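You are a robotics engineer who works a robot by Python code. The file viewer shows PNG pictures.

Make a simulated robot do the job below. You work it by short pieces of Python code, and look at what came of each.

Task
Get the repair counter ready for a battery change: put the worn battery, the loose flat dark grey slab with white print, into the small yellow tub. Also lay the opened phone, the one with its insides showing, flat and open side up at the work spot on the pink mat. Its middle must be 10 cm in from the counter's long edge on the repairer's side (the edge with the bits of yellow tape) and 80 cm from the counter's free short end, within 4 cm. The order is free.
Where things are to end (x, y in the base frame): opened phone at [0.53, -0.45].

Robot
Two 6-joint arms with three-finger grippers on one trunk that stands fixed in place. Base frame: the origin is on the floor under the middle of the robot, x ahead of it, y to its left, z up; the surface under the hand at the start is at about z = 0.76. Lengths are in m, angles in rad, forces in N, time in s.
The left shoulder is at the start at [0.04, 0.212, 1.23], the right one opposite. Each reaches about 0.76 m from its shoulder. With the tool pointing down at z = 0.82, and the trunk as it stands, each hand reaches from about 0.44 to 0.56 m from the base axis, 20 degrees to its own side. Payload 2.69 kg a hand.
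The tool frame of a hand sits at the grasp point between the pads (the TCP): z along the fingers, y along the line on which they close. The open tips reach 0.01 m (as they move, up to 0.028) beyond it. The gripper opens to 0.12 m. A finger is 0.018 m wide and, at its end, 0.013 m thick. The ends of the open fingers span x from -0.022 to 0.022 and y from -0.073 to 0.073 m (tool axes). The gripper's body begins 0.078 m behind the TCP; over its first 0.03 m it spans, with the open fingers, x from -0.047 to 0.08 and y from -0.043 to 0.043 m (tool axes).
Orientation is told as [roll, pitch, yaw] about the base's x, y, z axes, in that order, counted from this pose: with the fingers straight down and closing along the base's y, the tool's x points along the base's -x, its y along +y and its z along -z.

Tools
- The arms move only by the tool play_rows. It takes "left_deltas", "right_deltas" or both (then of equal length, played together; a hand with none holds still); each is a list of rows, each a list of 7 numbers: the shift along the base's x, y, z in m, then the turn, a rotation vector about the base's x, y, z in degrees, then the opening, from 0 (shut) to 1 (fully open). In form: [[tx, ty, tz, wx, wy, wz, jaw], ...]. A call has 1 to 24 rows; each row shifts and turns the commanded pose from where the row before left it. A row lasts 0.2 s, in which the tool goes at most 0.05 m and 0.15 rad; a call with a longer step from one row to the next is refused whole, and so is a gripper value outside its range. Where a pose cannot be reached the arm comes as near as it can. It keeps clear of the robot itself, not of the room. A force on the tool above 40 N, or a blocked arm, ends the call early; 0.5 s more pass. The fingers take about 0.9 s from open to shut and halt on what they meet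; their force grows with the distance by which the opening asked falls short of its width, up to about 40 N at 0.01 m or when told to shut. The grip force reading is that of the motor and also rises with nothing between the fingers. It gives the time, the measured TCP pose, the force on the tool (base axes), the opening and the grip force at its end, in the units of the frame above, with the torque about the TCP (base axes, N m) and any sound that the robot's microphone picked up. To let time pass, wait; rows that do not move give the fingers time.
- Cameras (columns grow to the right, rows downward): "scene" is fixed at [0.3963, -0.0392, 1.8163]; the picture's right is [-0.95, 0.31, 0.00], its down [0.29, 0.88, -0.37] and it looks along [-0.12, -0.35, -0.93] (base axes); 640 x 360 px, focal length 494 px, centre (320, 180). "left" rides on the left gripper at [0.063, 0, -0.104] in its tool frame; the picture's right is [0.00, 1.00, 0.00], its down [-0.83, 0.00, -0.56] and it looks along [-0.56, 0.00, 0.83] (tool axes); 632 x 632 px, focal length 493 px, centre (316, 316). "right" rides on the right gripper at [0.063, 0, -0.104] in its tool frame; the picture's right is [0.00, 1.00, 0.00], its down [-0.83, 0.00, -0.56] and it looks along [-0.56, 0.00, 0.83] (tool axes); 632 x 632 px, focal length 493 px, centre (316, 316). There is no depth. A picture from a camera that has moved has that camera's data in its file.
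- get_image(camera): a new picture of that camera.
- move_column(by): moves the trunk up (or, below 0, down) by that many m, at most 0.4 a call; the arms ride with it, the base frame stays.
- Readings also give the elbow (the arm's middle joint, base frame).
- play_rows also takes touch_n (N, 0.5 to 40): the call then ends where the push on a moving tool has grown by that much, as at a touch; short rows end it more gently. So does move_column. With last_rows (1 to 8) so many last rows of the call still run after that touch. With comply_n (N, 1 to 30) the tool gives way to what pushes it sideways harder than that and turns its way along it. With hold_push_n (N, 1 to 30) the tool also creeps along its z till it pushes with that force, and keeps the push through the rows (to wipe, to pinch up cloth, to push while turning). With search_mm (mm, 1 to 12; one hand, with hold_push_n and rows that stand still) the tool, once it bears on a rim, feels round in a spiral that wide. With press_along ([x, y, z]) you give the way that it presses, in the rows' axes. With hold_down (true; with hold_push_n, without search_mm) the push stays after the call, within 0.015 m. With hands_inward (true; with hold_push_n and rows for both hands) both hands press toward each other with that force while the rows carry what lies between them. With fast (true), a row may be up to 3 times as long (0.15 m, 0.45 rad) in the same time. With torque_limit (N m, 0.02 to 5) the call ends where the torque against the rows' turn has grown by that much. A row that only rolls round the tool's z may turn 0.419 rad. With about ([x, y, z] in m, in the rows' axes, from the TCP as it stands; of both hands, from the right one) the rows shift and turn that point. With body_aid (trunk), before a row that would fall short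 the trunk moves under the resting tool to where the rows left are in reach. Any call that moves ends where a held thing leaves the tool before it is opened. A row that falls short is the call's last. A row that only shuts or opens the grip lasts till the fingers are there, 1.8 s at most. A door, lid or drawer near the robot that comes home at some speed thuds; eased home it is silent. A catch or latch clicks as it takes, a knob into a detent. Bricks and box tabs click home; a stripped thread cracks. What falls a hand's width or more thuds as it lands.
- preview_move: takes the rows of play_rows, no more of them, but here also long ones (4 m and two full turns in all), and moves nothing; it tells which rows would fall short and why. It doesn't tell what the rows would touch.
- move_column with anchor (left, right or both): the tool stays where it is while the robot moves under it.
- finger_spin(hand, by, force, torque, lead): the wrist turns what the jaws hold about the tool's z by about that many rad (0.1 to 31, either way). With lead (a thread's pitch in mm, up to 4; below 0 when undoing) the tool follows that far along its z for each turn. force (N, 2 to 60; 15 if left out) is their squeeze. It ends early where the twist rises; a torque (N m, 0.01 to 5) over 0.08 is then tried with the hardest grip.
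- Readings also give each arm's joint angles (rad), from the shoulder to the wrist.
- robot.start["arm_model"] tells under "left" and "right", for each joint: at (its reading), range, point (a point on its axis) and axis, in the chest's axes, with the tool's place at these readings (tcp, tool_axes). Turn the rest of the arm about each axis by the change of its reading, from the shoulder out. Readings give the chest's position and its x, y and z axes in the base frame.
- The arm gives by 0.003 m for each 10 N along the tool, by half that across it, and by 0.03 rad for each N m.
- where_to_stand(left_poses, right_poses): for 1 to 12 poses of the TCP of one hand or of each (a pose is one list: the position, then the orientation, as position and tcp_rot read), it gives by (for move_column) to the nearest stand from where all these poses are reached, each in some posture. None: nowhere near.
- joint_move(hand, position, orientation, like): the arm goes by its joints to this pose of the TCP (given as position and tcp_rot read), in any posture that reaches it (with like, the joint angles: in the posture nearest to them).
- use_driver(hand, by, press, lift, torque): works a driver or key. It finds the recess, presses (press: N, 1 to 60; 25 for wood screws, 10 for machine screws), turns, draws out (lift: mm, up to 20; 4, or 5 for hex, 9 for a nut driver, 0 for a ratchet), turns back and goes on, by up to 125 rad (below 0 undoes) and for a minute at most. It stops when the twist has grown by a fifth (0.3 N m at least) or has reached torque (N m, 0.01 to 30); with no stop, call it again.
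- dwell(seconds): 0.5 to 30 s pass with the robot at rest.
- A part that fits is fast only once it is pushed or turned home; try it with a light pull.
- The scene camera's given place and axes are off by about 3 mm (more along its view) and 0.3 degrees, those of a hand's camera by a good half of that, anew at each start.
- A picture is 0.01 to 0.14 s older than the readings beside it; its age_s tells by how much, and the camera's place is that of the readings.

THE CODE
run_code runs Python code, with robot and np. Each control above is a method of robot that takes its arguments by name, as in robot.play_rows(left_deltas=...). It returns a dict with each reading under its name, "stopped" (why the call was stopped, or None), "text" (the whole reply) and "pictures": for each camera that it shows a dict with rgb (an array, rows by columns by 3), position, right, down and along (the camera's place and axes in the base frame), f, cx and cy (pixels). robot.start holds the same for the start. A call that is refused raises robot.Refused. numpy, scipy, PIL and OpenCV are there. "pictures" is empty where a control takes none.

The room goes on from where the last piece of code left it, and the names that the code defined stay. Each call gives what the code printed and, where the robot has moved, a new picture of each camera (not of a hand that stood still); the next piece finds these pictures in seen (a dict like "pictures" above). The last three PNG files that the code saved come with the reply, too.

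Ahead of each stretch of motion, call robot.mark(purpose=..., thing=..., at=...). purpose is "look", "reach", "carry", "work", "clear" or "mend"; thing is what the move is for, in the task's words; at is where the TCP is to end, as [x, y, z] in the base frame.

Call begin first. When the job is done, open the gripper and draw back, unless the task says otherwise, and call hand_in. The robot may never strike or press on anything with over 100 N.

Request:
begin()

```text
The code runs in /workdir/runs/start0.
time: 0.0
left_position: [0.5525, 0.2119, 1.004]
left_tcp_rot: [0.0, -0.001, 0.0]
left_force: [0.6, 0.4, -0.3]
left_torque: [0.04, 0.02, 0.01]
left_grip_width: 0.1199
left_finger_force: 0.1
left_joint angles: [1.201, 0.0, 0.0, 0.805, 0.0, -2.005, 0.0]
left_elbow: [0.3237, 0.2137, 1.1497]
right_position: [0.3211, -0.3947, 1.0671]
right_tcp_rot: [0.0, 0.0, 0.0]
right_force: [0.0, 0.8, 0.1]
right_torque: [0.03, 0.0, -0.02]
right_grip_width: 0.12
right_finger_force: 0.1
right_joint angles: [-0.251, 2.176, 0.0, 1.986, 2.042, -1.103, 0.38]
right_elbow: [0.1067, -0.4518, 1.3849]
trunk travel left (down, up): [-0.357, 0.14]
chest position: [-0.0005, 0.0003, 1.2302]
chest axes: [[1.0, 0.0, -0.0002], [0.0, 1.0, 0.0001], [0.0002, -0.0001, 1.0]]
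at 0 s; pictures: scene, right, left
```

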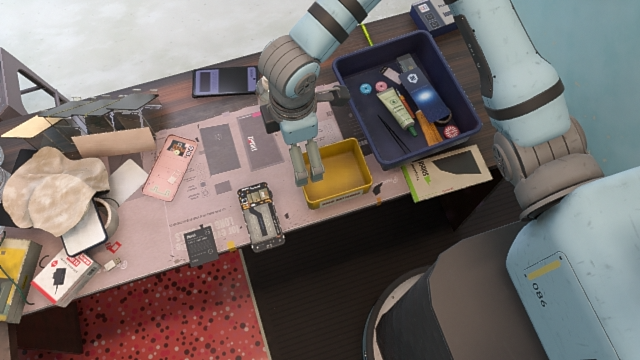

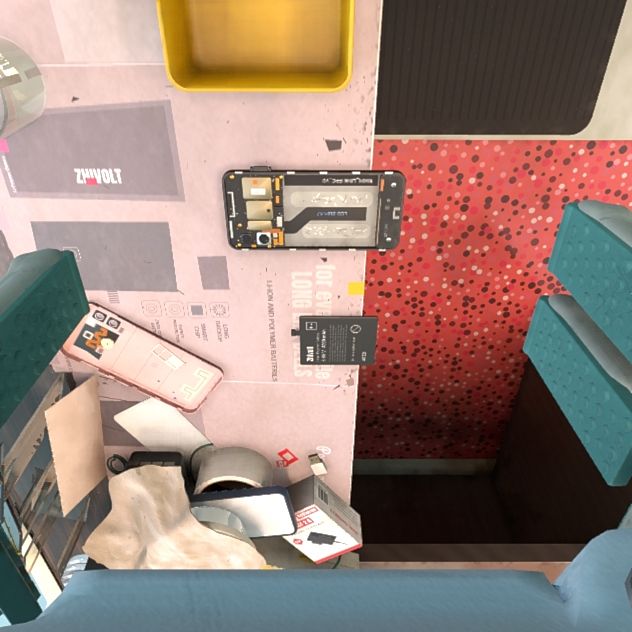

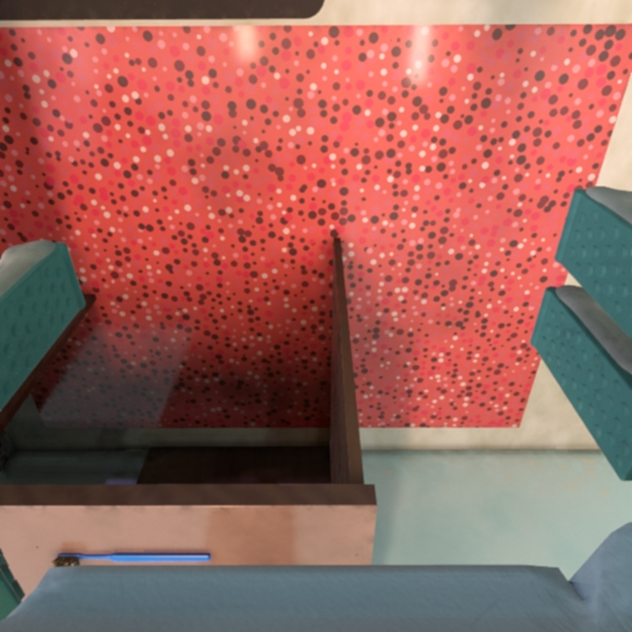

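```python
from PIL import Image
import cv2
S=robot.start
print(S.keys())
for k,p in S['pictures'].items():
    print(k,{a:b for a,b in p.items() if a!='rgb'})
print(S['arm_model'])
P0=S['pictures']
def up(p,box,s,name):
    im=Image.fromarray(np.asarray(p['rgb']).astype(np.uint8)).crop(box)
    im=im.resize((int(im.width*s),int(im.height*s)),Image.LANCZOS); im.save(name)
up(P0['scene'],(0,0,640,360),2.5,'a.png')
up(P0['right'],(200,140,440,400),5,'b.png')
up(P0['scene'],(160,100,400,290),6,'c.png')
```

```text
dict_keys(['stopped', 'text', 'time', 'left_position', 'left_tcp_rot', 'left_force', 'left_torque', 'left_grip_width', 'left_finger_force', 'left_joint angles', 'left_elbow', 'right_position', 'right_tcp_rot', 'right_force', 'right_torque', 'right_grip_width', 'right_finger_force', 'right_joint angles', 'right_elbow', 'trunk travel left (down, up)', 'chest position', 'chest axes', 'pictures', 'arm_model'])
scene {'position': array([ 0.3963, -0.0392,  1.8163]), 'right': array([-0.9492,  0.3148,  0.    ]), 'down': array([ 0.2922,  0.8811, -0.3717]), 'along': array([-0.117 , -0.3528, -0.9283]), 'f': 494.5, 'cx': 320.0, 'cy': 180.0, 'age_s': 0.049}
right {'position': array([ 0.2594, -0.3955,  1.1713]), 'right': array([-3.8e-03,  1.0e+00, -1.0e-04]), 'down': array([0.8314, 0.0032, 0.5556]), 'along': array([ 0.5556,  0.002 , -0.8314]), 'f': 493.4, 'cx': 316.0, 'cy': 316.0, 'age_s': 0.049}
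left {'position': array([0.4889, 0.212 , 1.1073]), 'right': array([4.9e-03, 1.0e+00, 6.0e-04]), 'down': array([ 0.832 , -0.0045,  0.5549]), 'along': array([ 0.5549, -0.0022, -0.832 ]), 'f': 493.4, 'cx': 316.0, 'cy': 316.0, 'age_s': 0.024}
{'left': {'at': [1.20026, 0.0, 0.0, 0.80495, 0.0, -2.00503, -0.00017], 'range': [[-1.15192, 2.96706], [-0.40143, 2.56563], [0.0, 0.0], [0.03491, 2.51327], [-2.86234, 2.86234], [-2.00713, 2.00713], [-3.00197, 3.00197]], 'point': [[0.0398, 0.1475, 0.0001], [0.0398, 0.2122, 0.0001], [0.1217, 0.2122, -0.0318], [0.323, 0.2122, -0.0802], [0.404, 0.2122, -0.0732], [0.5514, 0.2122, -0.0048], [0.5514, 0.2122, -0.0598]], 'axis': [[0.0, -1.0, 0.0001], [0.362, 0.0001, 0.9322], [0.0, 0.0, 0.0], [0.0, -1.0, 0.0001], [-0.9071, -0.0001, -0.421], [0.0, -1.0, 0.0001], [-0.0004, 0.0001, 1.0]], 'slides': [False, False, False, False, False, False, False], 'tcp': [0.5515, 0.2122, -0.2252], 'tool_axes': [[-1.0, 0.0001, -0.0004], [0.0001, 1.0, -0.0001], [0.0004, -0.0001, -1.0]]}, 'right': {'at': [-0.2515, 2.17712, 0.0, 1.98584, 2.04116, -1.10375, 0.38031], 'range': [[-1.15192, 2.96706], [-0.40143, 2.56563], [0.0, 0.0], [0.03491, 2.51327], [-2.86234, 2.86234], [-2.00713, 2.00713], [-3.00197, 3.00197]], 'point': [[0.0398, -0.1472, 0.0001], [0.0398, -0.2119, 0.0001], [0.0522, -0.2842, 0.0487], [0.1081, -0.4527, 0.1551], [0.186, -0.4483, 0.1319], [0.3206, -0.3945, 0.0588], [0.3207, -0.3945, 0.0038]], 'axis': [[0.0, -1.0, 0.0001], [-0.9686, 0.0, 0.2487], [0.0, 0.0, 0.0], [0.2043, 0.57, 0.7958], [0.8292, 0.3312, -0.4502], [0.3711, -0.9286, 0.0003], [0.0002, -0.0002, -1.0]], 'slides': [False, False, False, False, False, False, False], 'tcp': [0.3207, -0.3945, -0.1616], 'tool_axes': [[-1.0, 0.0001, -0.0002], [0.0001, 1.0, -0.0002], [0.0002, -0.0002, -1.0]]}}
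at 0 s; pictures: a.png, b.png, c.png
```

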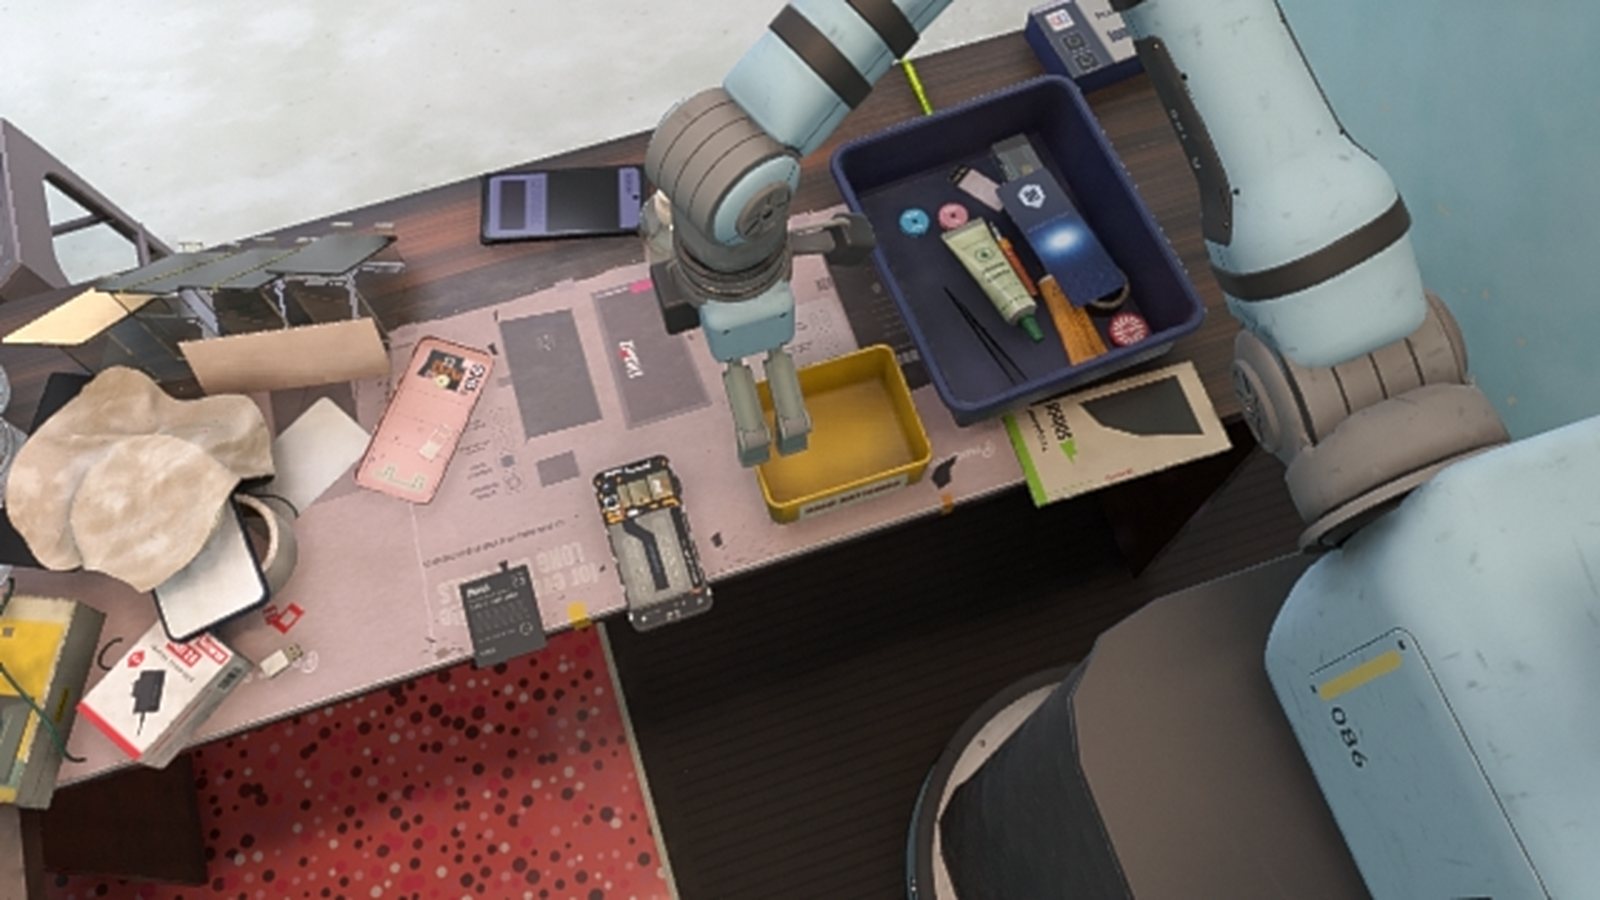

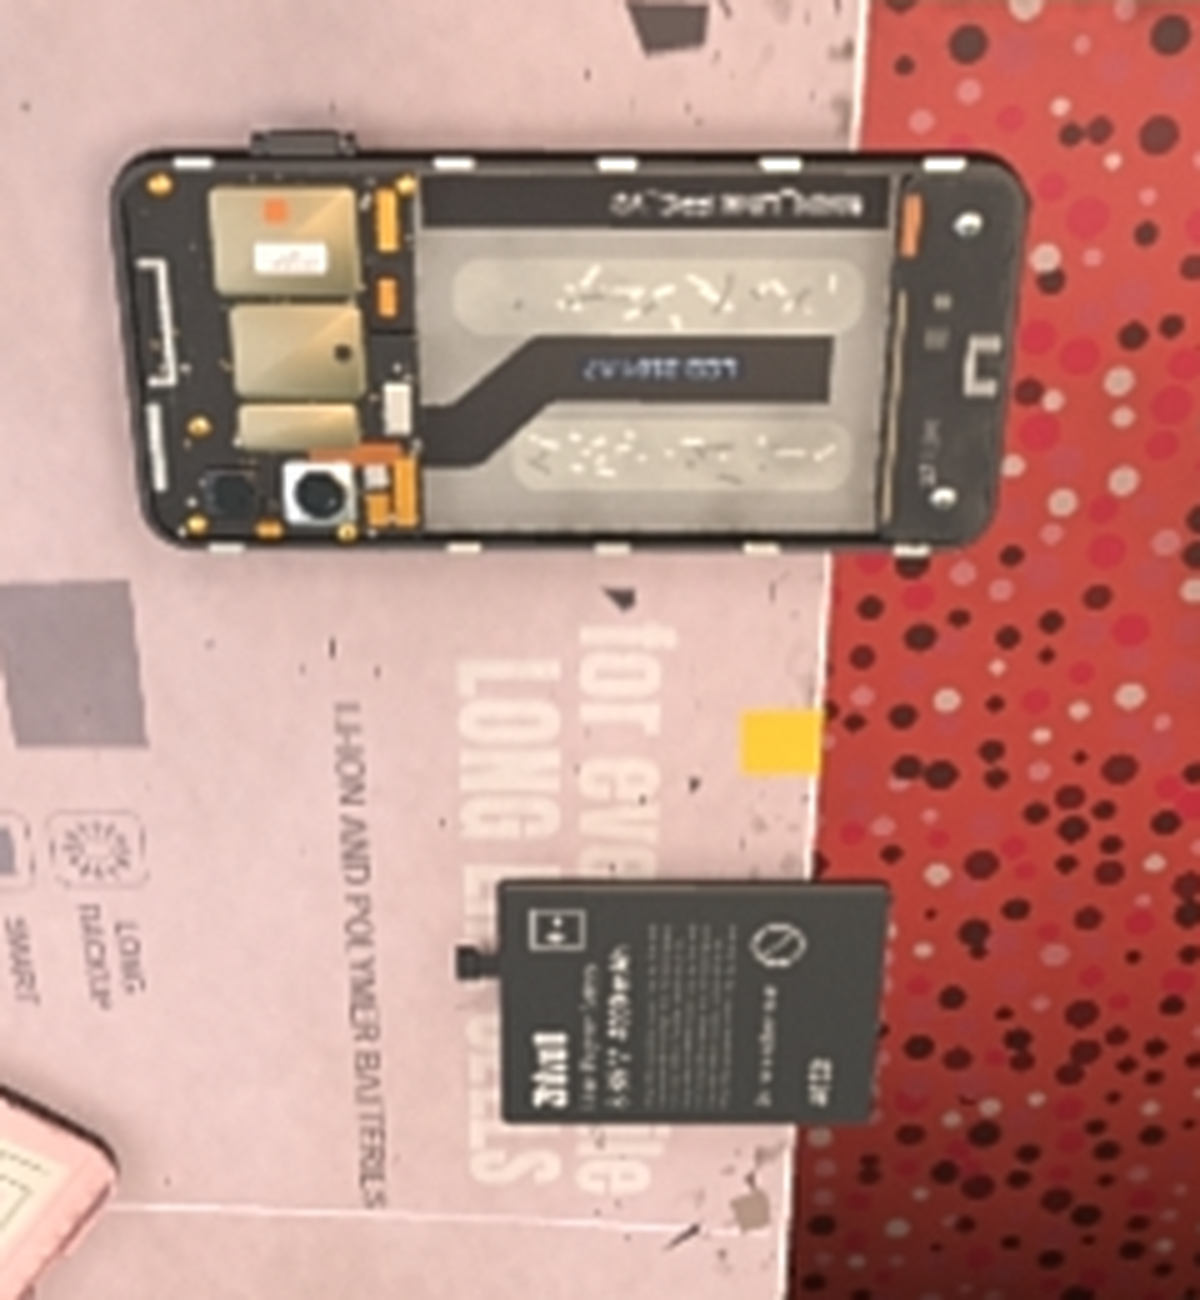

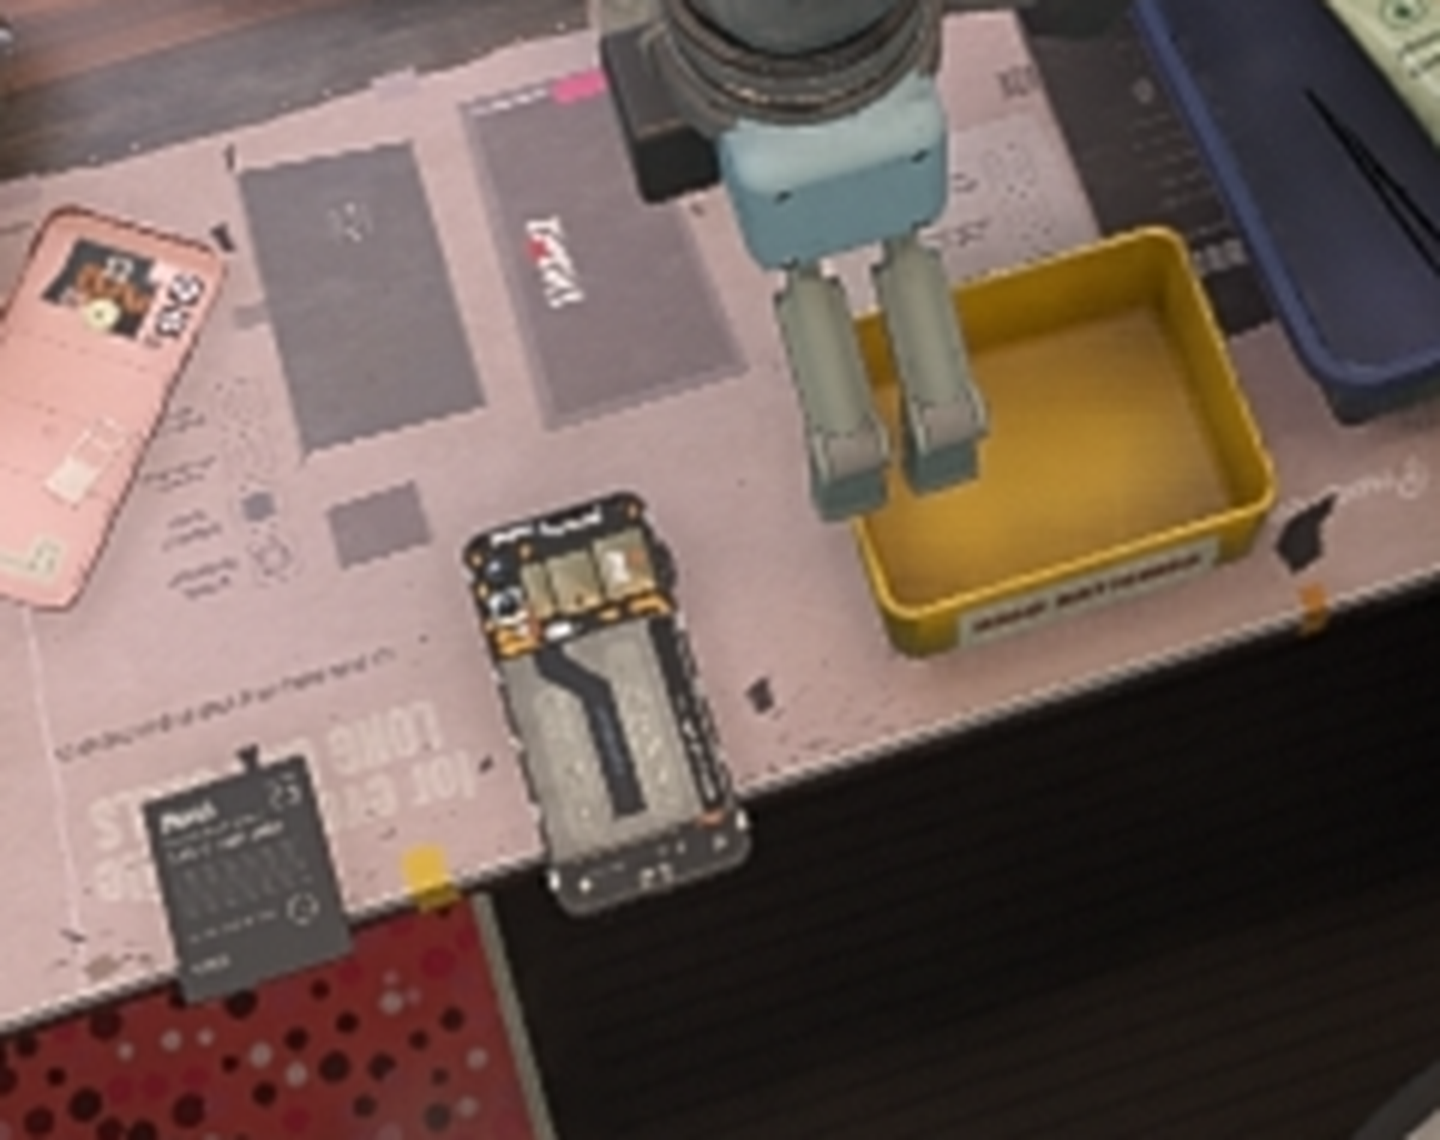

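```python
def ray(p,u,v):
    d=np.array(p['along'])+np.array(p['right'])*(u-p['cx'])/p['f']+np.array(p['down'])*(v-p['cy'])/p['f']
    return np.array(p['position']),d/np.linalg.norm(d)
def onz(p,u,v,z):
    o,d=ray(p,u,v); return o+d*(z-o[2])/d[2]
def tri(*obs):
    A=np.zeros((3,3));b=np.zeros(3);rs=[]
    for p,u,v in obs:
        o,d=ray(p,u,v);M=np.eye(3)-np.outer(d,d);A+=M;b+=M@o;rs.append((M,o))
    x=np.linalg.solve(A,b)
    return x.round(4),[round(float(np.linalg.norm(M@(x-o))),4) for M,o in rs]
def proj(p,X):
    d=np.array(X)-p['position'];z=d@p['along']
    return np.array([p['cx']+p['f']*(d@p['right'])/z,p['cy']+p['f']*(d@p['down'])/z])
sc,rc=P0['scene'],P0['right']
B=lambda x,y:(rc,200+x/5,140+y/5)
C=lambda x,y:(sc,160+x/6,100+y/6)
pts={'tape in -x':(B(742,711),C(441,846)),'tape in +x':(B(742,773),C(402,855)),
'grey sq':(B(130,580),C(428,538)),'grey sq2':(B(149,745),C(342,568)),
'spot':(B(668,25),C(762,696)),'spot2':(B(621,599),C(486,765)),
'bat far -x':(B(499,882),C(302,756)),'bat far +x':(B(503,1121),C(143,803)),'bat near -x':(B(890,884),C(353,948)),'bat near +x':(B(872,1121),C(188,1003)),
'ph screw1':(B(967,223),C(720,843)),'ph screw2':(B(942,496),C(586,884)),'ph cam':(B(320,492),C(506,605)),'ph gold':(B(160,184),C(635,510)),'ph gold2':(B(197,524),C(476,556)),'white':(B(397,408),C(559,630))}
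for k,v in pts.items(): print(k,*tri(*v), onz(*v[0],0.76).round(4), onz(*v[1],0.76).round(4))
up(rc,(130,0,400,130),5,'a.png')
```

```text
tape in -x [ 0.4891 -0.3628  0.768 ] [0.002, 0.002] [ 0.4952 -0.3636  0.76  ] [ 0.4886 -0.3636  0.76  ]
tape in +x [ 0.5027 -0.3629  0.7691] [0.0011, 0.0011] [ 0.5091 -0.363   0.76  ] [ 0.5029 -0.3648  0.76  ]
grey sq [ 0.4618 -0.4762  0.7721] [0.0005, 0.0005] [ 0.4677 -0.4782  0.76  ] [ 0.4628 -0.4818  0.76  ]
grey sq2 [ 0.4957 -0.4753  0.7724] [0.0002, 0.0002] [ 0.5032 -0.478   0.76  ] [ 0.4968 -0.4803  0.76  ]
spot [ 0.3625 -0.3798  0.7699] [0.0022, 0.0022] [ 0.3668 -0.3808  0.76  ] [ 0.3605 -0.3816  0.76  ]
spot2 [ 0.4653 -0.3862  0.7695] [0.0014, 0.0014] [ 0.4713 -0.3871  0.76  ] [ 0.465  -0.3881  0.76  ]
bat far -x [ 0.5277 -0.4099  0.7699] [0.0006, 0.0006] [ 0.5348 -0.4108  0.76  ] [ 0.5287 -0.4129  0.76  ]
bat far +x [ 0.5864 -0.41    0.7719] [0.0004, 0.0004] [ 0.5965 -0.4108  0.76  ] [ 0.5884 -0.4138  0.76  ]
bat near -x [ 0.5269 -0.3339  0.7717] [0.0003, 0.0003] [ 0.535  -0.3323  0.76  ] [ 0.5282 -0.337   0.76  ]
bat near +x [ 0.5873 -0.3332  0.7708] [0.0001, 0.0001] [ 0.5962 -0.3316  0.76  ] [ 0.5892 -0.3362  0.76  ]
ph screw1 [ 0.3931 -0.3301  0.7737] [0.0021, 0.0021] [ 0.3995 -0.3291  0.76  ] [ 0.3915 -0.3326  0.76  ]
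ph screw2 [ 0.4425 -0.3304  0.7739] [0.0014, 0.0014] [ 0.4501 -0.3291  0.76  ] [ 0.4421 -0.3333  0.76  ]
ph cam [ 0.4411 -0.4397  0.7782] [0.0004, 0.0004] [ 0.4498 -0.442   0.76  ] [ 0.4417 -0.4464  0.76  ]
ph gold [ 0.3859 -0.4613  0.7798] [0.0015, 0.0015] [ 0.3933 -0.4659  0.76  ] [ 0.3849 -0.468   0.76  ]
ph gold2 [ 0.4465 -0.4612  0.7798] [0.0003, 0.0003] [ 0.4562 -0.4649  0.76  ] [ 0.4474 -0.469   0.76  ]
white [ 0.4256 -0.4252  0.7768] [0.0011, 0.0011] [ 0.4335 -0.4274  0.76  ] [ 0.4254 -0.4305  0.76  ]
at 0 s; pictures: a.png
```

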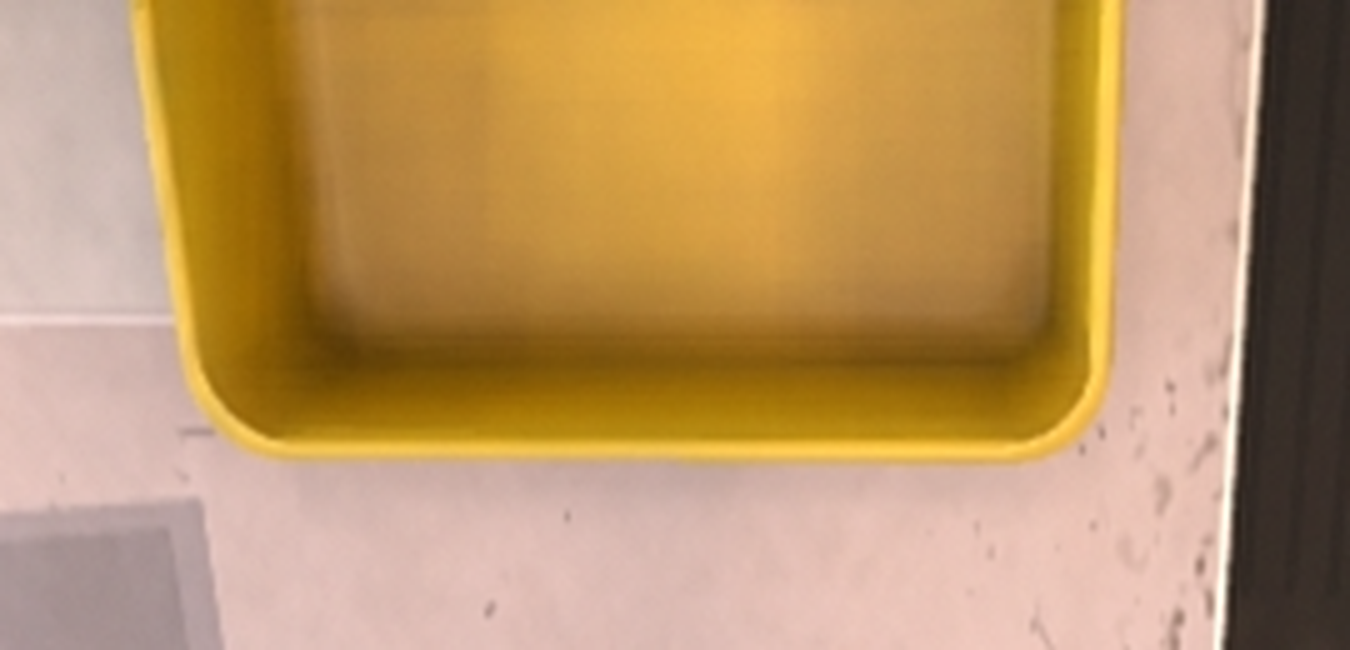

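```python
from scipy.spatial.transform import Rotation as Rot
A=lambda x,y:(rc,130+x/5,y/5)
print('tub corner near +x',tri(A(1078,428),C(893,607)))
for z in (0.805,0.815):
    print(z,[onz(*C(*q),z).round(3) for q in [(893,607),(1268,497),(1172,235),(960,290)]],[onz(*A(*q),z).round(3) for q in [(640,450),(1105,200),(165,200)]])
print('tub floor',[onz(*A(*q),0.768).round(3) for q in [(640,362),(1050,200),(310,200)]],[onz(*C(*q),0.768).round(3) for q in [(1145,310),(1225,500),(905,655),(1250,555)]])
print('phone',[onz(*B(*q),0.775).round(4) for q in [(125,350),(1012,350),(570,155),(570,550),(200,158),(940,160),(225,550),(910,552)]])
print('cover',[onz(rc,*q,0.768).round(3) for q in [(223,373),(192,412),(92,302),(63,345)]])
print('edge',[onz(rc,*q,0.768).round(3) for q in [(383,0),(373,150),(364,300),(354,450)]])
print('short end',onz(sc,1255/2.5,425/2.5,0.765))
R0=np.diag([-1.,1,-1])
def rpy(R): return Rot.from_matrix(R).as_euler('xyz')
def leanR(deg,dirxy,yaw=0):
    d=np.array([*dirxy,0.]);d/=np.linalg.norm(d)   # wrist goes toward d
    return (Rot.from_rotvec(np.cross([0,0,1],d)*np.radians(deg))*Rot.from_euler('z',yaw,degrees=True))
for deg in (0,3,5,7,9,12,16):
    R=leanR(deg,(-0.9,0.42)); p=np.array([0.561,-0.372,0.764])+R.apply([0,0,0.022])
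    print(deg,p.round(3),robot.where_to_stand(right_poses=[[*p,*R.as_euler('xyz')]])['text'])
for yaw in (90,-90):
  for p in ([0.24,-0.425,0.79],[0.417,-0.38,0.785],[0.53,-0.435,0.785],[0.525,-0.43,0.785],[0.52,-0.425,0.785],[0.51,-0.425,0.785]):
    print(yaw,p,robot.where_to_stand(right_poses=[[*p,0,0,np.radians(yaw)]])['text'])
```

```text
tub corner near +x (array([ 0.3106, -0.376 ,  0.831 ]), [0.0011, 0.0011])
0.805 [array([ 0.307, -0.384,  0.805]), array([ 0.164, -0.382,  0.805]), array([ 0.161, -0.493,  0.805]), array([ 0.245, -0.497,  0.805])] [array([ 0.319, -0.435,  0.805]), array([ 0.288, -0.373,  0.805]), array([ 0.289, -0.495,  0.805])]
0.815 [array([ 0.308, -0.381,  0.815]), array([ 0.166, -0.378,  0.815]), array([ 0.163, -0.489,  0.815]), array([ 0.246, -0.492,  0.815])] [array([ 0.317, -0.434,  0.815]), array([ 0.288, -0.373,  0.815]), array([ 0.288, -0.492,  0.815])]
tub floor [array([ 0.312, -0.438,  0.768]), array([ 0.291, -0.378,  0.768]), array([ 0.292, -0.484,  0.768])] [array([ 0.173, -0.483,  0.768]), array([ 0.171, -0.398,  0.768]), array([ 0.306, -0.378,  0.768]), array([ 0.17 , -0.374,  0.768])]
phone [array([ 0.4168, -0.4718,  0.775 ]), array([ 0.4163, -0.322 ,  0.775 ]), array([ 0.3834, -0.3967,  0.775 ]), array([ 0.4538, -0.3966,  0.775 ]), array([ 0.3841, -0.4565,  0.775 ]), array([ 0.384 , -0.3369,  0.775 ]), array([ 0.4541, -0.4578,  0.775 ]), array([ 0.454 , -0.3363,  0.775 ])]
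cover [array([ 0.602, -0.493,  0.768]), array([ 0.66 , -0.534,  0.768]), array([ 0.514, -0.611,  0.768]), array([ 0.566, -0.653,  0.768])]
edge [array([ 0.267, -0.349,  0.768]), array([ 0.368, -0.349,  0.768]), array([ 0.51 , -0.348,  0.768]), array([ 0.722, -0.348,  0.768])]
short end [-0.14290139 -0.33006682  0.765     ]
0 [ 0.561 -0.372  0.786] by: None
3 [ 0.56  -0.372  0.786] by: None
5 [ 0.559 -0.371  0.786] by: None
7 [ 0.559 -0.371  0.786] by: None
9 [ 0.558 -0.371  0.786] by: None
12 [ 0.557 -0.37   0.786] by: -0.2
16 [ 0.556 -0.369  0.785] by: -0.2
90 [0.24, -0.425, 0.79] by: 0.0
90 [0.417, -0.38, 0.785] by: 0.0
90 [0.53, -0.435, 0.785] by: None
90 [0.525, -0.43, 0.785] by: None
90 [0.52, -0.425, 0.785] by: None
90 [0.51, -0.425, 0.785] by: None
-90 [0.24, -0.425, 0.79] by: 0.0
-90 [0.417, -0.38, 0.785] by: 0.0
-90 [0.53, -0.435, 0.785] by: None
-90 [0.525, -0.43, 0.785] by: None
-90 [0.52, -0.425, 0.785] by: None
-90 [0.51, -0.425, 0.785] by: None
at 0 s; pictures: scene
```

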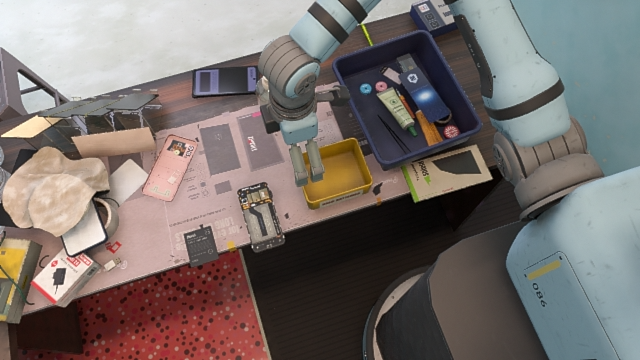

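```python
from scipy.optimize import least_squares
M=S['arm_model']['right']
def fk(q,dz=0):
    T=np.eye(4);pts=[]
    for i in range(7):
        pt=np.array(M['point'][i]);pts.append((T@[*pt,1])[:3])
        if i==2: continue
        R=Rot.from_rotvec(np.array(M['axis'][i])*(q[i]-M['at'][i])).as_matrix()
        E=np.eye(4);E[:3,:3]=R;E[:3,3]=pt-R@pt;T=T@E
    c=np.array([0,0,1.23+dz])
    return (T@[*M['tcp'],1])[:3]+c,Rot.from_matrix(T[:3,:3]),np.array(pts)+c
idx=[0,1,3,4,5,6]
def ik(p,R,dz=0,q0=None):
    q0=np.array(M['at'] if q0 is None else q0,float)
    def f(x):
        q=np.zeros(7);q[idx]=x;a,b,_=fk(q,dz)
        return np.r_[a-p,0.3*(b*R.inv()).as_rotvec()]
    rg=np.array(M['range'])[idx]
    r=least_squares(f,np.clip(q0[idx],rg[:,0]+1e-4,rg[:,1]-1e-4),bounds=(rg[:,0],rg[:,1]))
    q=np.zeros(7);q[idx]=r.x
    return q,np.linalg.norm(r.fun)
p0=np.array(S['right_position'])
def prev(p,R,dz):
    return robot.preview_move(right_deltas=[[*(np.array(p)-[0,0,dz]-p0),*R.as_rotvec(degrees=True),1]])['text']
for dz in (-0.1,-0.2):
  for deg in (3,5,7,9,12,15):
    R=leanR(deg,(-0.9,0.42)); p=np.array([0.561,-0.372,0.764])+R.apply([0,0,0.022])
    q,e=ik(p,R,dz);print(dz,deg,q.round(2),round(e,4),prev(p,R,dz))
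for p in ([0.53,-0.435,0.785],[0.52,-0.425,0.785],[0.51,-0.425,0.785],[0.50,-0.425,0.785]):
    R=Rot.from_euler('z',-90,degrees=True)
    q,e=ik(p,R,-0.2);print(p,q.round(2),round(e,4),prev(p,R,-0.2))
```

```text
-0.1 3 [-1.14  2.57  0.    1.34  2.86 -0.43 -0.31] 0.1096 right hand would fall short: row 1 (row 1: joint 2 at its end (1 is at the shoulder); short by 0.177 m and 0.035 rad; the last pose is in reach with the trunk moved by -0.1 m; with body_aid the robot looks for a place from which the rows are in reach)
-0.1 5 [-1.15  2.57  0.    1.35  2.86 -0.4  -0.31] 0.1054 right hand would fall short: row 1 (row 1: joint 2 at its end (1 is at the shoulder); short by 0.173 m and 0.052 rad; the last pose is in reach with the trunk moved by -0.05 m; with body_aid the robot looks for a place from which the rows are in reach)
-0.1 7 [-1.15  2.57  0.    1.36  2.86 -0.36 -0.31] 0.1015 right hand would fall short: row 1 (row 1: joint 2 at its end (1 is at the shoulder); short by 0.172 m and 0.052 rad; another posture of the arm reaches the last pose; with body_aid the robot looks for a place from which the rows are in reach)
-0.1 9 [-1.15  2.57  0.    1.37  2.86 -0.32 -0.32] 0.0978 right hand would fall short: row 1 (row 1: joint 2 at its end (1 is at the shoulder); short by 0.169 m and 0.105 rad; another posture of the arm reaches the last pose; with body_aid the robot looks for a place from which the rows are in reach)
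-0.1 12 [-1.15  2.57  0.    1.39  2.86 -0.27 -0.32] 0.0928 right hand would fall short: row 1 (row 1: joint 2 at its end (1 is at the shoulder); short by 0.166 m and 0.122 rad; another posture of the arm reaches the last pose; with body_aid the robot looks for a place from which the rows are in reach)
-0.1 15 [-1.15  2.57  0.    1.41  2.86 -0.21 -0.32] 0.0884 right hand would fall short: row 1 (row 1: joint 2 at its end (1 is at the shoulder); short by 0.162 m and 0.14 rad; another posture of the arm reaches the last pose; with body_aid the robot looks for a place from which the rows are in reach)
-0.2 3 [-0.97  2.57  0.    1.28  2.86 -0.68 -0.31] 0.0939 right hand would fall short: row 1 (row 1: joint 2 at its end (1 is at the shoulder); short by 0.149 m and 0.035 rad; another posture of the arm reaches the last pose; with body_aid the robot looks for a place from which the rows are in reach)
-0.2 5 [-0.97  2.57  0.    1.29  2.86 -0.64 -0.31] 0.0901 right hand would fall short: row 1 (row 1: joint 2 at its end (1 is at the shoulder); short by 0.147 m and 0.035 rad; another posture of the arm reaches the last pose; with body_aid the robot looks for a place from which the rows are in reach)
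-0.2 7 [-0.97  2.57  0.    1.3   2.86 -0.61 -0.32] 0.0866 right hand would fall short: row 1 (row 1: joint 2 at its end (1 is at the shoulder); short by 0.145 m and 0.052 rad; another posture of the arm reaches the last pose; with body_aid the robot looks for a place from which the rows are in reach)
-0.2 9 [-0.97  2.57  0.    1.31  2.86 -0.57 -0.32] 0.0834 right hand would fall short: row 1 (row 1: joint 2 at its end (1 is at the shoulder); short by 0.142 m and 0.105 rad; another posture of the arm reaches the last pose; with body_aid the robot looks for a place from which the rows are in reach)
-0.2 12 [-0.96  2.57  0.    1.37  2.8  -0.5  -0.27] 0.0791 right hand would fall short: row 1 (row 1: joint 2 at its end (1 is at the shoulder); short by 0.137 m and 0.105 rad; another posture of the arm reaches the last pose; with body_aid the robot looks for a place from which the rows are in reach)
-0.2 15 [-0.94  2.57  0.    1.42  2.72 -0.42 -0.19] 0.075 right hand would fall short: row 1 (row 1: joint 2 at its end (1 is at the shoulder); short by 0.136 m and 0.14 rad; another posture of the arm reaches the last pose; with body_aid the robot looks for a place from which the rows are in reach)
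[0.53, -0.435, 0.785] [-1.08  2.57  0.    1.05  2.86 -0.89  1.21] 0.0533 right hand would fall short: row 1 (row 1: joint 2 at its end (1 is at the shoulder); short by 0.091 m and 0.628 rad; no clear posture reaches the last pose from here; it does with the tool turned by [0.0, -0.262, 0.0] rad about the base axes; with body_aid the robot looks for a place from which the rows are in reach)
[0.52, -0.425, 0.785] [-1.06  2.57  0.    1.09  2.86 -0.88  1.22] 0.0485 right hand would fall short: row 1 (row 1: joint 2 at its end (1 is at the shoulder); short by 0.086 m and 0.628 rad; another posture of the arm reaches the last pose; with body_aid the robot looks for a place from which the rows are in reach)
[0.51, -0.425, 0.785] [-1.06  2.57  0.    1.09  2.86 -0.89  1.22] 0.0408 right hand would fall short: row 1 (row 1: joint 2 at its end (1 is at the shoulder); short by 0.075 m and 0.576 rad; another posture of the arm reaches the last pose; with body_aid the robot looks for a place from which the rows are in reach)
[0.5, -0.425, 0.785] [-1.06  2.57  0.    1.09  2.86 -0.9   1.22] 0.0335 right hand would fall short: row 1 (row 1: joint 2 at its end (1 is at the shoulder); short by 0.062 m and 0.489 rad; another posture of the arm reaches the last pose; with body_aid the robot looks for a place from which the rows are in reach)
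at 0 s; pictures: scene
```

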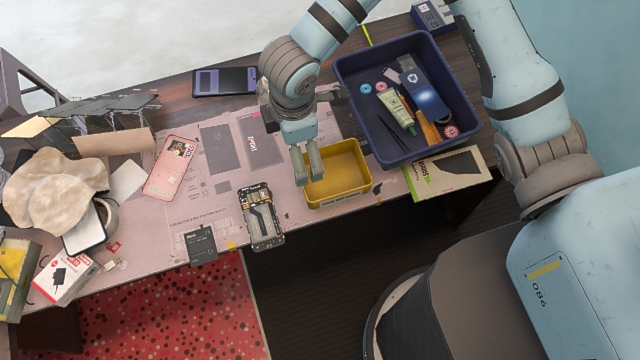

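```python
rng=np.random.default_rng(0)
rg=np.array(M['range'])
def allik(p,R,dz,n=14):
    out=[]
    for i in range(n):
        q,e=ik(p,R,dz,rng.uniform(rg[:,0],rg[:,1]))
        if e<5e-4 and not any(np.abs(q-o).max()<0.05 for o in out): out.append(q)
    return out
Z=lambda d:Rot.from_euler('z',d,degrees=True)
for dz in (0,-0.1,-0.15,-0.2):
    print('dz',dz)
    for nm,p,R in [('bat7',[0.559,-0.371,0.786],leanR(7,(-.9,.42))),('bat7up',[0.545,-0.365,0.88],leanR(7,(-.9,.42))),('tub',[0.24,-0.432,0.79],Z(-90)),('tubup',[0.24,-0.432,0.89],Z(-90)),('ph',[0.418,-0.38,0.786],Z(-90)),('spot',[0.52,-0.428,0.786],Z(-90))]:
        for q in allik(np.array(p),R,dz): print('  ',nm,q.round(2),'elbow',fk(q,dz)[2][3].round(2))
```

```text
dz 0
   bat7up [ 0.97  0.29  0.    0.71  0.14 -1.58 -0.22] elbow [ 0.29 -0.3   1.09]
   tub [-0.37  1.02  0.    1.84  0.96 -1.35  1.8 ] elbow [ 0.01 -0.46  1.08]
   ph [ 0.46  0.43  0.    1.21 -2.76  1.69 -1.72] elbow [ 0.18 -0.33  1.  ]
   ph [ 0.46  0.43  0.    1.21  0.39 -1.69  1.42] elbow [ 0.18 -0.33  1.  ]
dz -0.1
   bat7 [ 1.12  0.29  0.    0.44  0.1  -1.45 -0.26] elbow [ 0.3  -0.3   1.03]
   bat7up [ 1.08  0.31  0.    0.92  0.13 -1.89 -0.22] elbow [ 0.3  -0.3   1.02]
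dz -0.15
   bat7 [ 1.11  0.3   0.    0.66  0.11 -1.66 -0.25] elbow [ 0.3  -0.3   0.98]
   bat7up [ 1.18  0.31  0.    0.92  0.11 -1.99 -0.23] elbow [ 0.31 -0.3   1.  ]
   spot [ 1.21  0.43  0.    0.43  0.15 -1.67  1.18] elbow [ 0.3  -0.33  1.01]
dz -0.2
   bat7 [ 1.18  0.31  0.    0.73  0.1  -1.8  -0.25] elbow [ 0.31 -0.3   0.95]
   spot [ 1.25  0.44  0.    0.55  0.14 -1.83  1.19] elbow [ 0.3  -0.34  0.97]
at 0 s; pictures: none, as the robot has not moved
```

```python
Rb=leanR(6,(-0.955,0.3))
ppre=np.array([0.559,-0.371,0.95])
qpre,e=ik(ppre,Rb,0,[1,0.3,0,0.7,0.1,-1.6,-0.2]);print(qpre.round(3),e)
print(ik(np.array([0.559,-0.371,0.783]),Rb,-0.13,qpre))
q0=np.array(M['at'])
for t in np.linspace(0,1,11):
    p,R,pts=fk(q0+(qpre-q0)*t);print(round(t,1),p.round(3),R.as_rotvec(degrees=True).round(0),pts[3].round(2),pts[5].round(2))
up(sc,(220,50,360,170),8,'a.png')
up(rc,(0,0,160,260),4,'b.png')
up(rc,(480,170,632,500),4,'c.png')
```

```text
[ 1.155  0.307  0.     0.626  0.12  -1.692 -0.255] 2.744077484420136e-11
(array([ 1.13846487,  0.29963851,  0.        ,  0.50716651,  0.11988742,
       -1.55734993, -0.26209535]), np.float64(3.805189730305411e-12))
0.0 [ 0.321 -0.394  1.068] [0. 0. 0.] [ 0.11 -0.45  1.39] [ 0.32 -0.39  1.29]
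0.1 [ 0.36  -0.452  1.088] [ -2. -12.  -1.] [ 0.08 -0.48  1.35] [ 0.31 -0.44  1.3 ]
0.2 [ 0.384 -0.511  1.099] [ -4. -21.  -5.] [ 0.07 -0.5   1.3 ] [ 0.31 -0.49  1.3 ]
0.3 [ 0.398 -0.562  1.095] [ -6. -27. -10.] [ 0.06 -0.5   1.25] [ 0.3  -0.53  1.29]
0.4 [ 0.409 -0.599  1.073] [ -7. -30. -15.] [ 0.08 -0.5   1.2 ] [ 0.3  -0.56  1.26]
0.5 [ 0.423 -0.615  1.038] [ -6. -30. -19.] [ 0.11 -0.49  1.16] [ 0.32 -0.57  1.23]
0.6 [ 0.444 -0.606  0.998] [ -5. -27. -21.] [ 0.14 -0.47  1.13] [ 0.35 -0.57  1.19]
0.7 [ 0.473 -0.571  0.962] [ -3. -23. -20.] [ 0.19 -0.44  1.11] [ 0.39 -0.55  1.17]
0.8 [ 0.506 -0.516  0.939] [ -1. -17. -16.] [ 0.23 -0.4   1.11] [ 0.44 -0.5   1.15]
0.9 [ 0.536 -0.446  0.935] [ -0. -11.  -9.] [ 0.27 -0.35  1.12] [ 0.49 -0.44  1.15]
1.0 [ 0.559 -0.371  0.95 ] [-2. -6.  0.] [ 0.31 -0.3   1.14] [ 0.54 -0.36  1.17]
at 0 s; pictures: a.png, b.png, c.png
```

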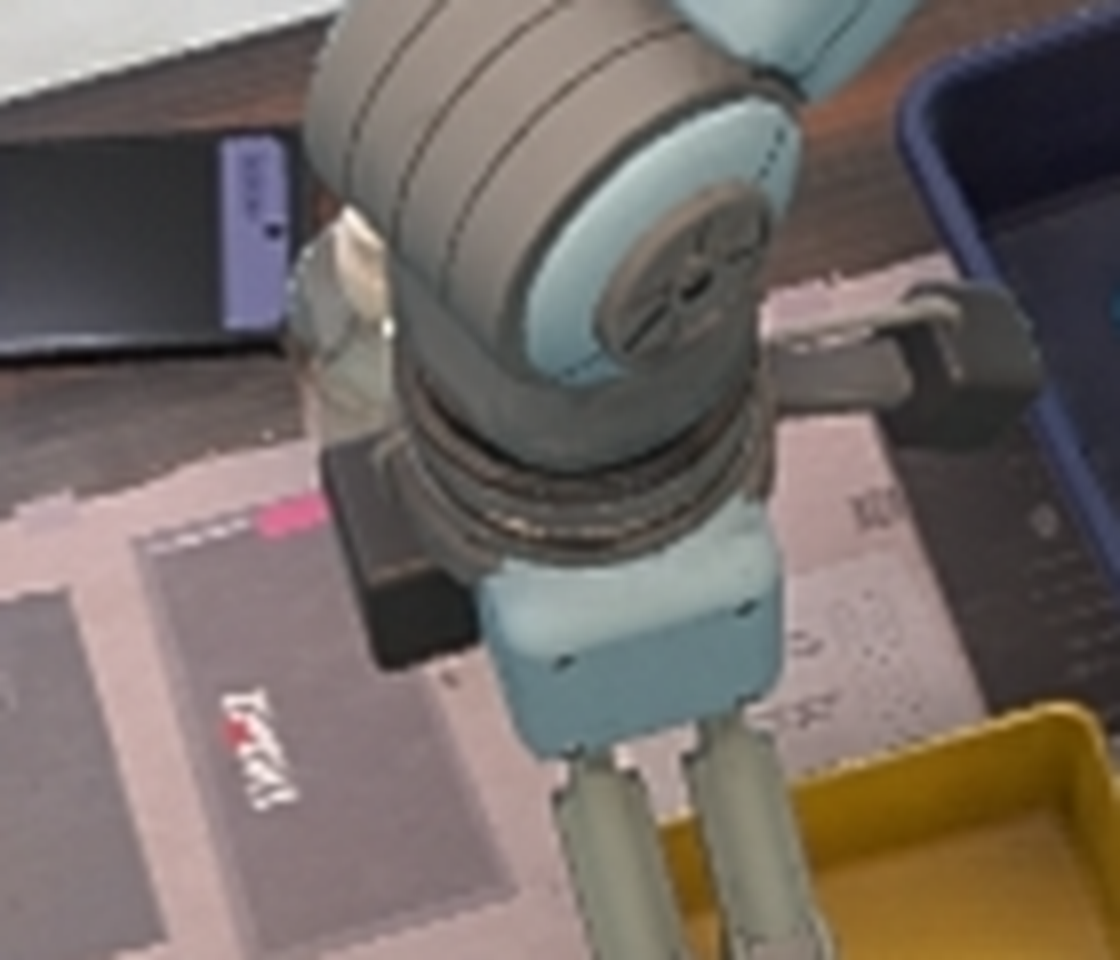

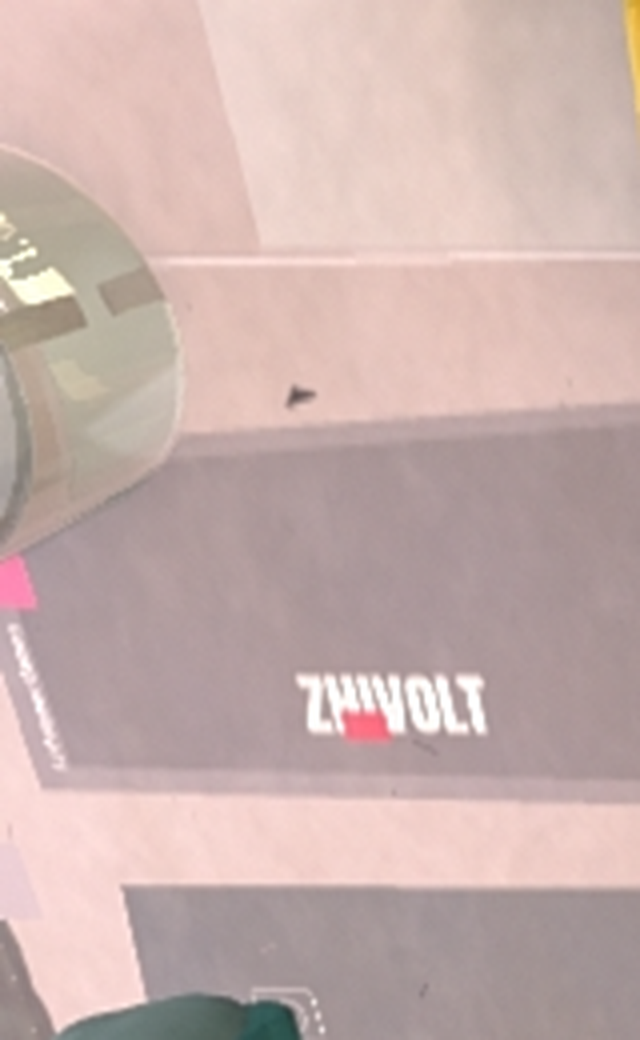

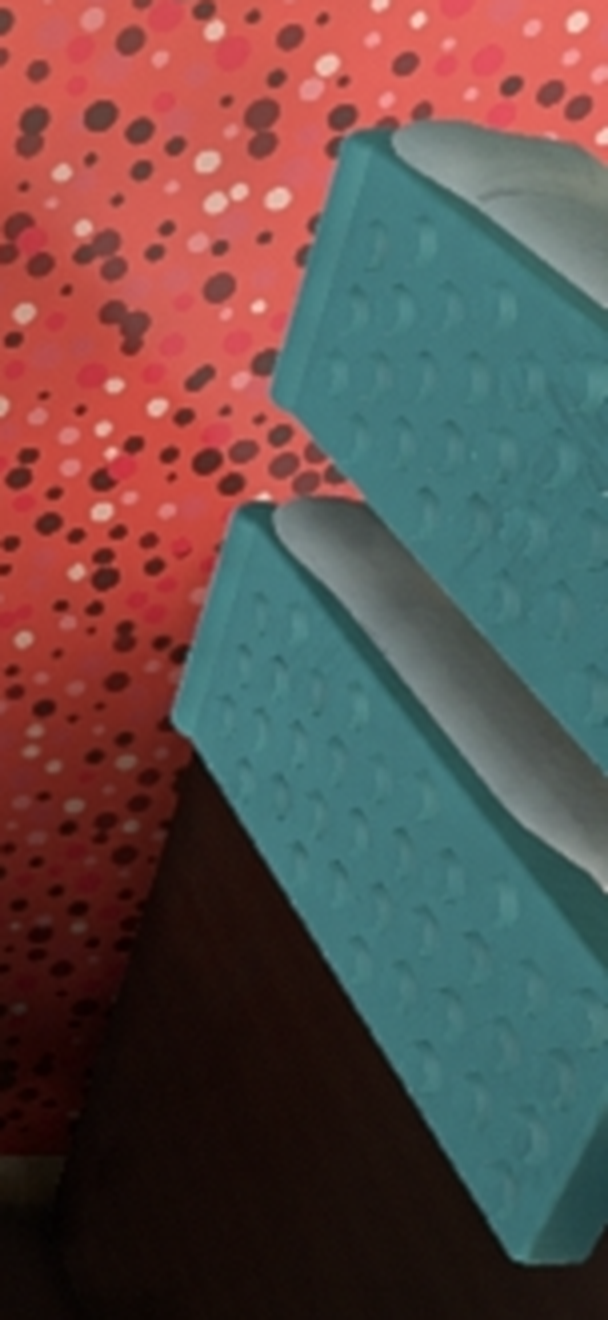

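```python
print([onz(rc,x/4,y/4,0.768).round(3) for x,y in [(100,195),(160,270),(185,370),(175,460),(110,505)]])
for z in (0.77,0.85,0.9,0.95,1.0,1.05): print(z,((proj(sc,[0.325,-0.63,z])-[220,50])*8).round())
hand=np.array([[0,0.073,0.01],[0,-0.073,0.01],[0.1,0,-0.09],[0.08,0.043,-0.078],[0.08,-0.043,-0.078],[-0.047,-0.043,-0.078]])
def evalpath(pe,Re):
    qe,e=ik(np.array(pe),Re,0,[1,0.3,0,0.9,0.1,-1.6,-0.2]);dev=0;cl=9;zm=9
    for t in np.linspace(0,1,41):
        p,R,pts=fk(q0+(qe-q0)*t);u=(pe-p0)/np.linalg.norm(pe-p0);d=p-p0
        dev=max(dev,np.linalg.norm(d-u*np.clip(d@u,0,np.linalg.norm(pe-p0))))
        for h in p+R.apply(hand@R0):
            cl=min(cl,np.linalg.norm(h-[0.325,-0.63,min(h[2],1.0)]));zm=min(zm,h[2])
    print(pe,qe.round(2),round(e,4),'dev',round(dev,3),'clear',round(cl,3),'zmin',round(zm,3))
for pe in ([0.559,-0.371,0.95],[0.55,-0.371,1.0],[0.53,-0.36,0.95],[0.52,-0.34,0.96],[0.5,-0.37,0.95],[0.48,-0.37,0.94],[0.5,-0.35,0.95]):
    evalpath(np.array(pe),Rb)
```

```text
[array([ 0.298, -0.605,  0.768]), array([ 0.31 , -0.598,  0.768]), array([ 0.327, -0.599,  0.768]), array([ 0.343, -0.606,  0.768]), array([ 0.351, -0.621,  0.768])]
0.77 [406. 532.]
0.85 [380. 393.]
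0.9 [362. 296.]
0.95 [342. 190.]
1.0 [320.  74.]
1.05 [296. -54.]
[ 0.559 -0.371  0.95 ] [ 1.15  0.31  0.    0.63  0.12 -1.69 -0.25] 0.0 dev 0.23 clear 0.038 zmin 0.923
[ 0.55  -0.371  1.   ] [ 1.17  0.32  0.    0.81  0.13 -1.89 -0.25] 0.0 dev 0.207 clear 0.064 zmin 0.964
[ 0.53 -0.36  0.95] [ 0.97  0.32  0.    1.01  0.19 -1.89 -0.19] 0.0 dev 0.182 clear 0.067 zmin 0.928
[ 0.52 -0.34  0.96] [ 0.92  0.3   0.    1.16  0.19 -1.99 -0.14] 0.0 dev 0.168 clear 0.07 zmin 0.934
[ 0.5  -0.37  0.95] [ 0.85  0.39  0.    1.23  0.28 -2.   -0.15] 0.0 dev 0.154 clear 0.067 zmin 0.932
[ 0.48 -0.37  0.94] [ 0.76  0.42  0.    1.34  0.33 -2.01 -0.12] 0.0044 dev 0.14 clear 0.066 zmin 0.922
[ 0.5  -0.35  0.95] [ 0.84  0.34  0.    1.26  0.25 -2.01 -0.13] 0.0036 dev 0.154 clear 0.067 zmin 0.928
at 0 s; pictures: none, as the robot has not moved
```

```python
def show(r):
    print({k:r[k] for k in r if k.startswith('right_') or k in('stopped','time','chest position')})
    for l in r['text'].split('\n'):
        if not l.startswith(('left_','right_','chest','time','trunk')): print(l)
pe=np.array([0.532,-0.363,0.955])
qe,e=ik(pe,Rb,0,[1,0.3,0,0.9,0.1,-1.6,-0.2])
evalpath(pe,Rb)
robot.mark(purpose='reach',thing='worn battery',at=[0.559,-0.371,0.785])
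r=robot.joint_move(hand='right',position=pe.tolist(),orientation=Rb.as_euler('xyz').tolist(),like=qe.tolist())
show(r)
```

```text
[ 0.532 -0.363  0.955] [ 0.99  0.33  0.    0.99  0.18 -1.89 -0.2 ] 0.0 dev 0.184 clear 0.066 zmin 0.932
{'stopped': None, 'time': 3.0, 'right_position': [0.5325, -0.3629, 0.9562], 'right_tcp_rot': [-0.032, -0.1, 0.002], 'right_force': [0.2, -0.9, 0.8], 'right_torque': [-0.02, 0.02, -0.04], 'right_grip_width': 0.12, 'right_finger_force': 0.1, 'right_joint angles': [0.99, 0.326, 0.0, 0.993, 0.18, -1.895, -0.197], 'right_elbow': [0.2893, -0.3055, 1.099], 'chest position': [-0.0005, 0.0001, 1.23]}
at 3 s; pictures: scene, right
```

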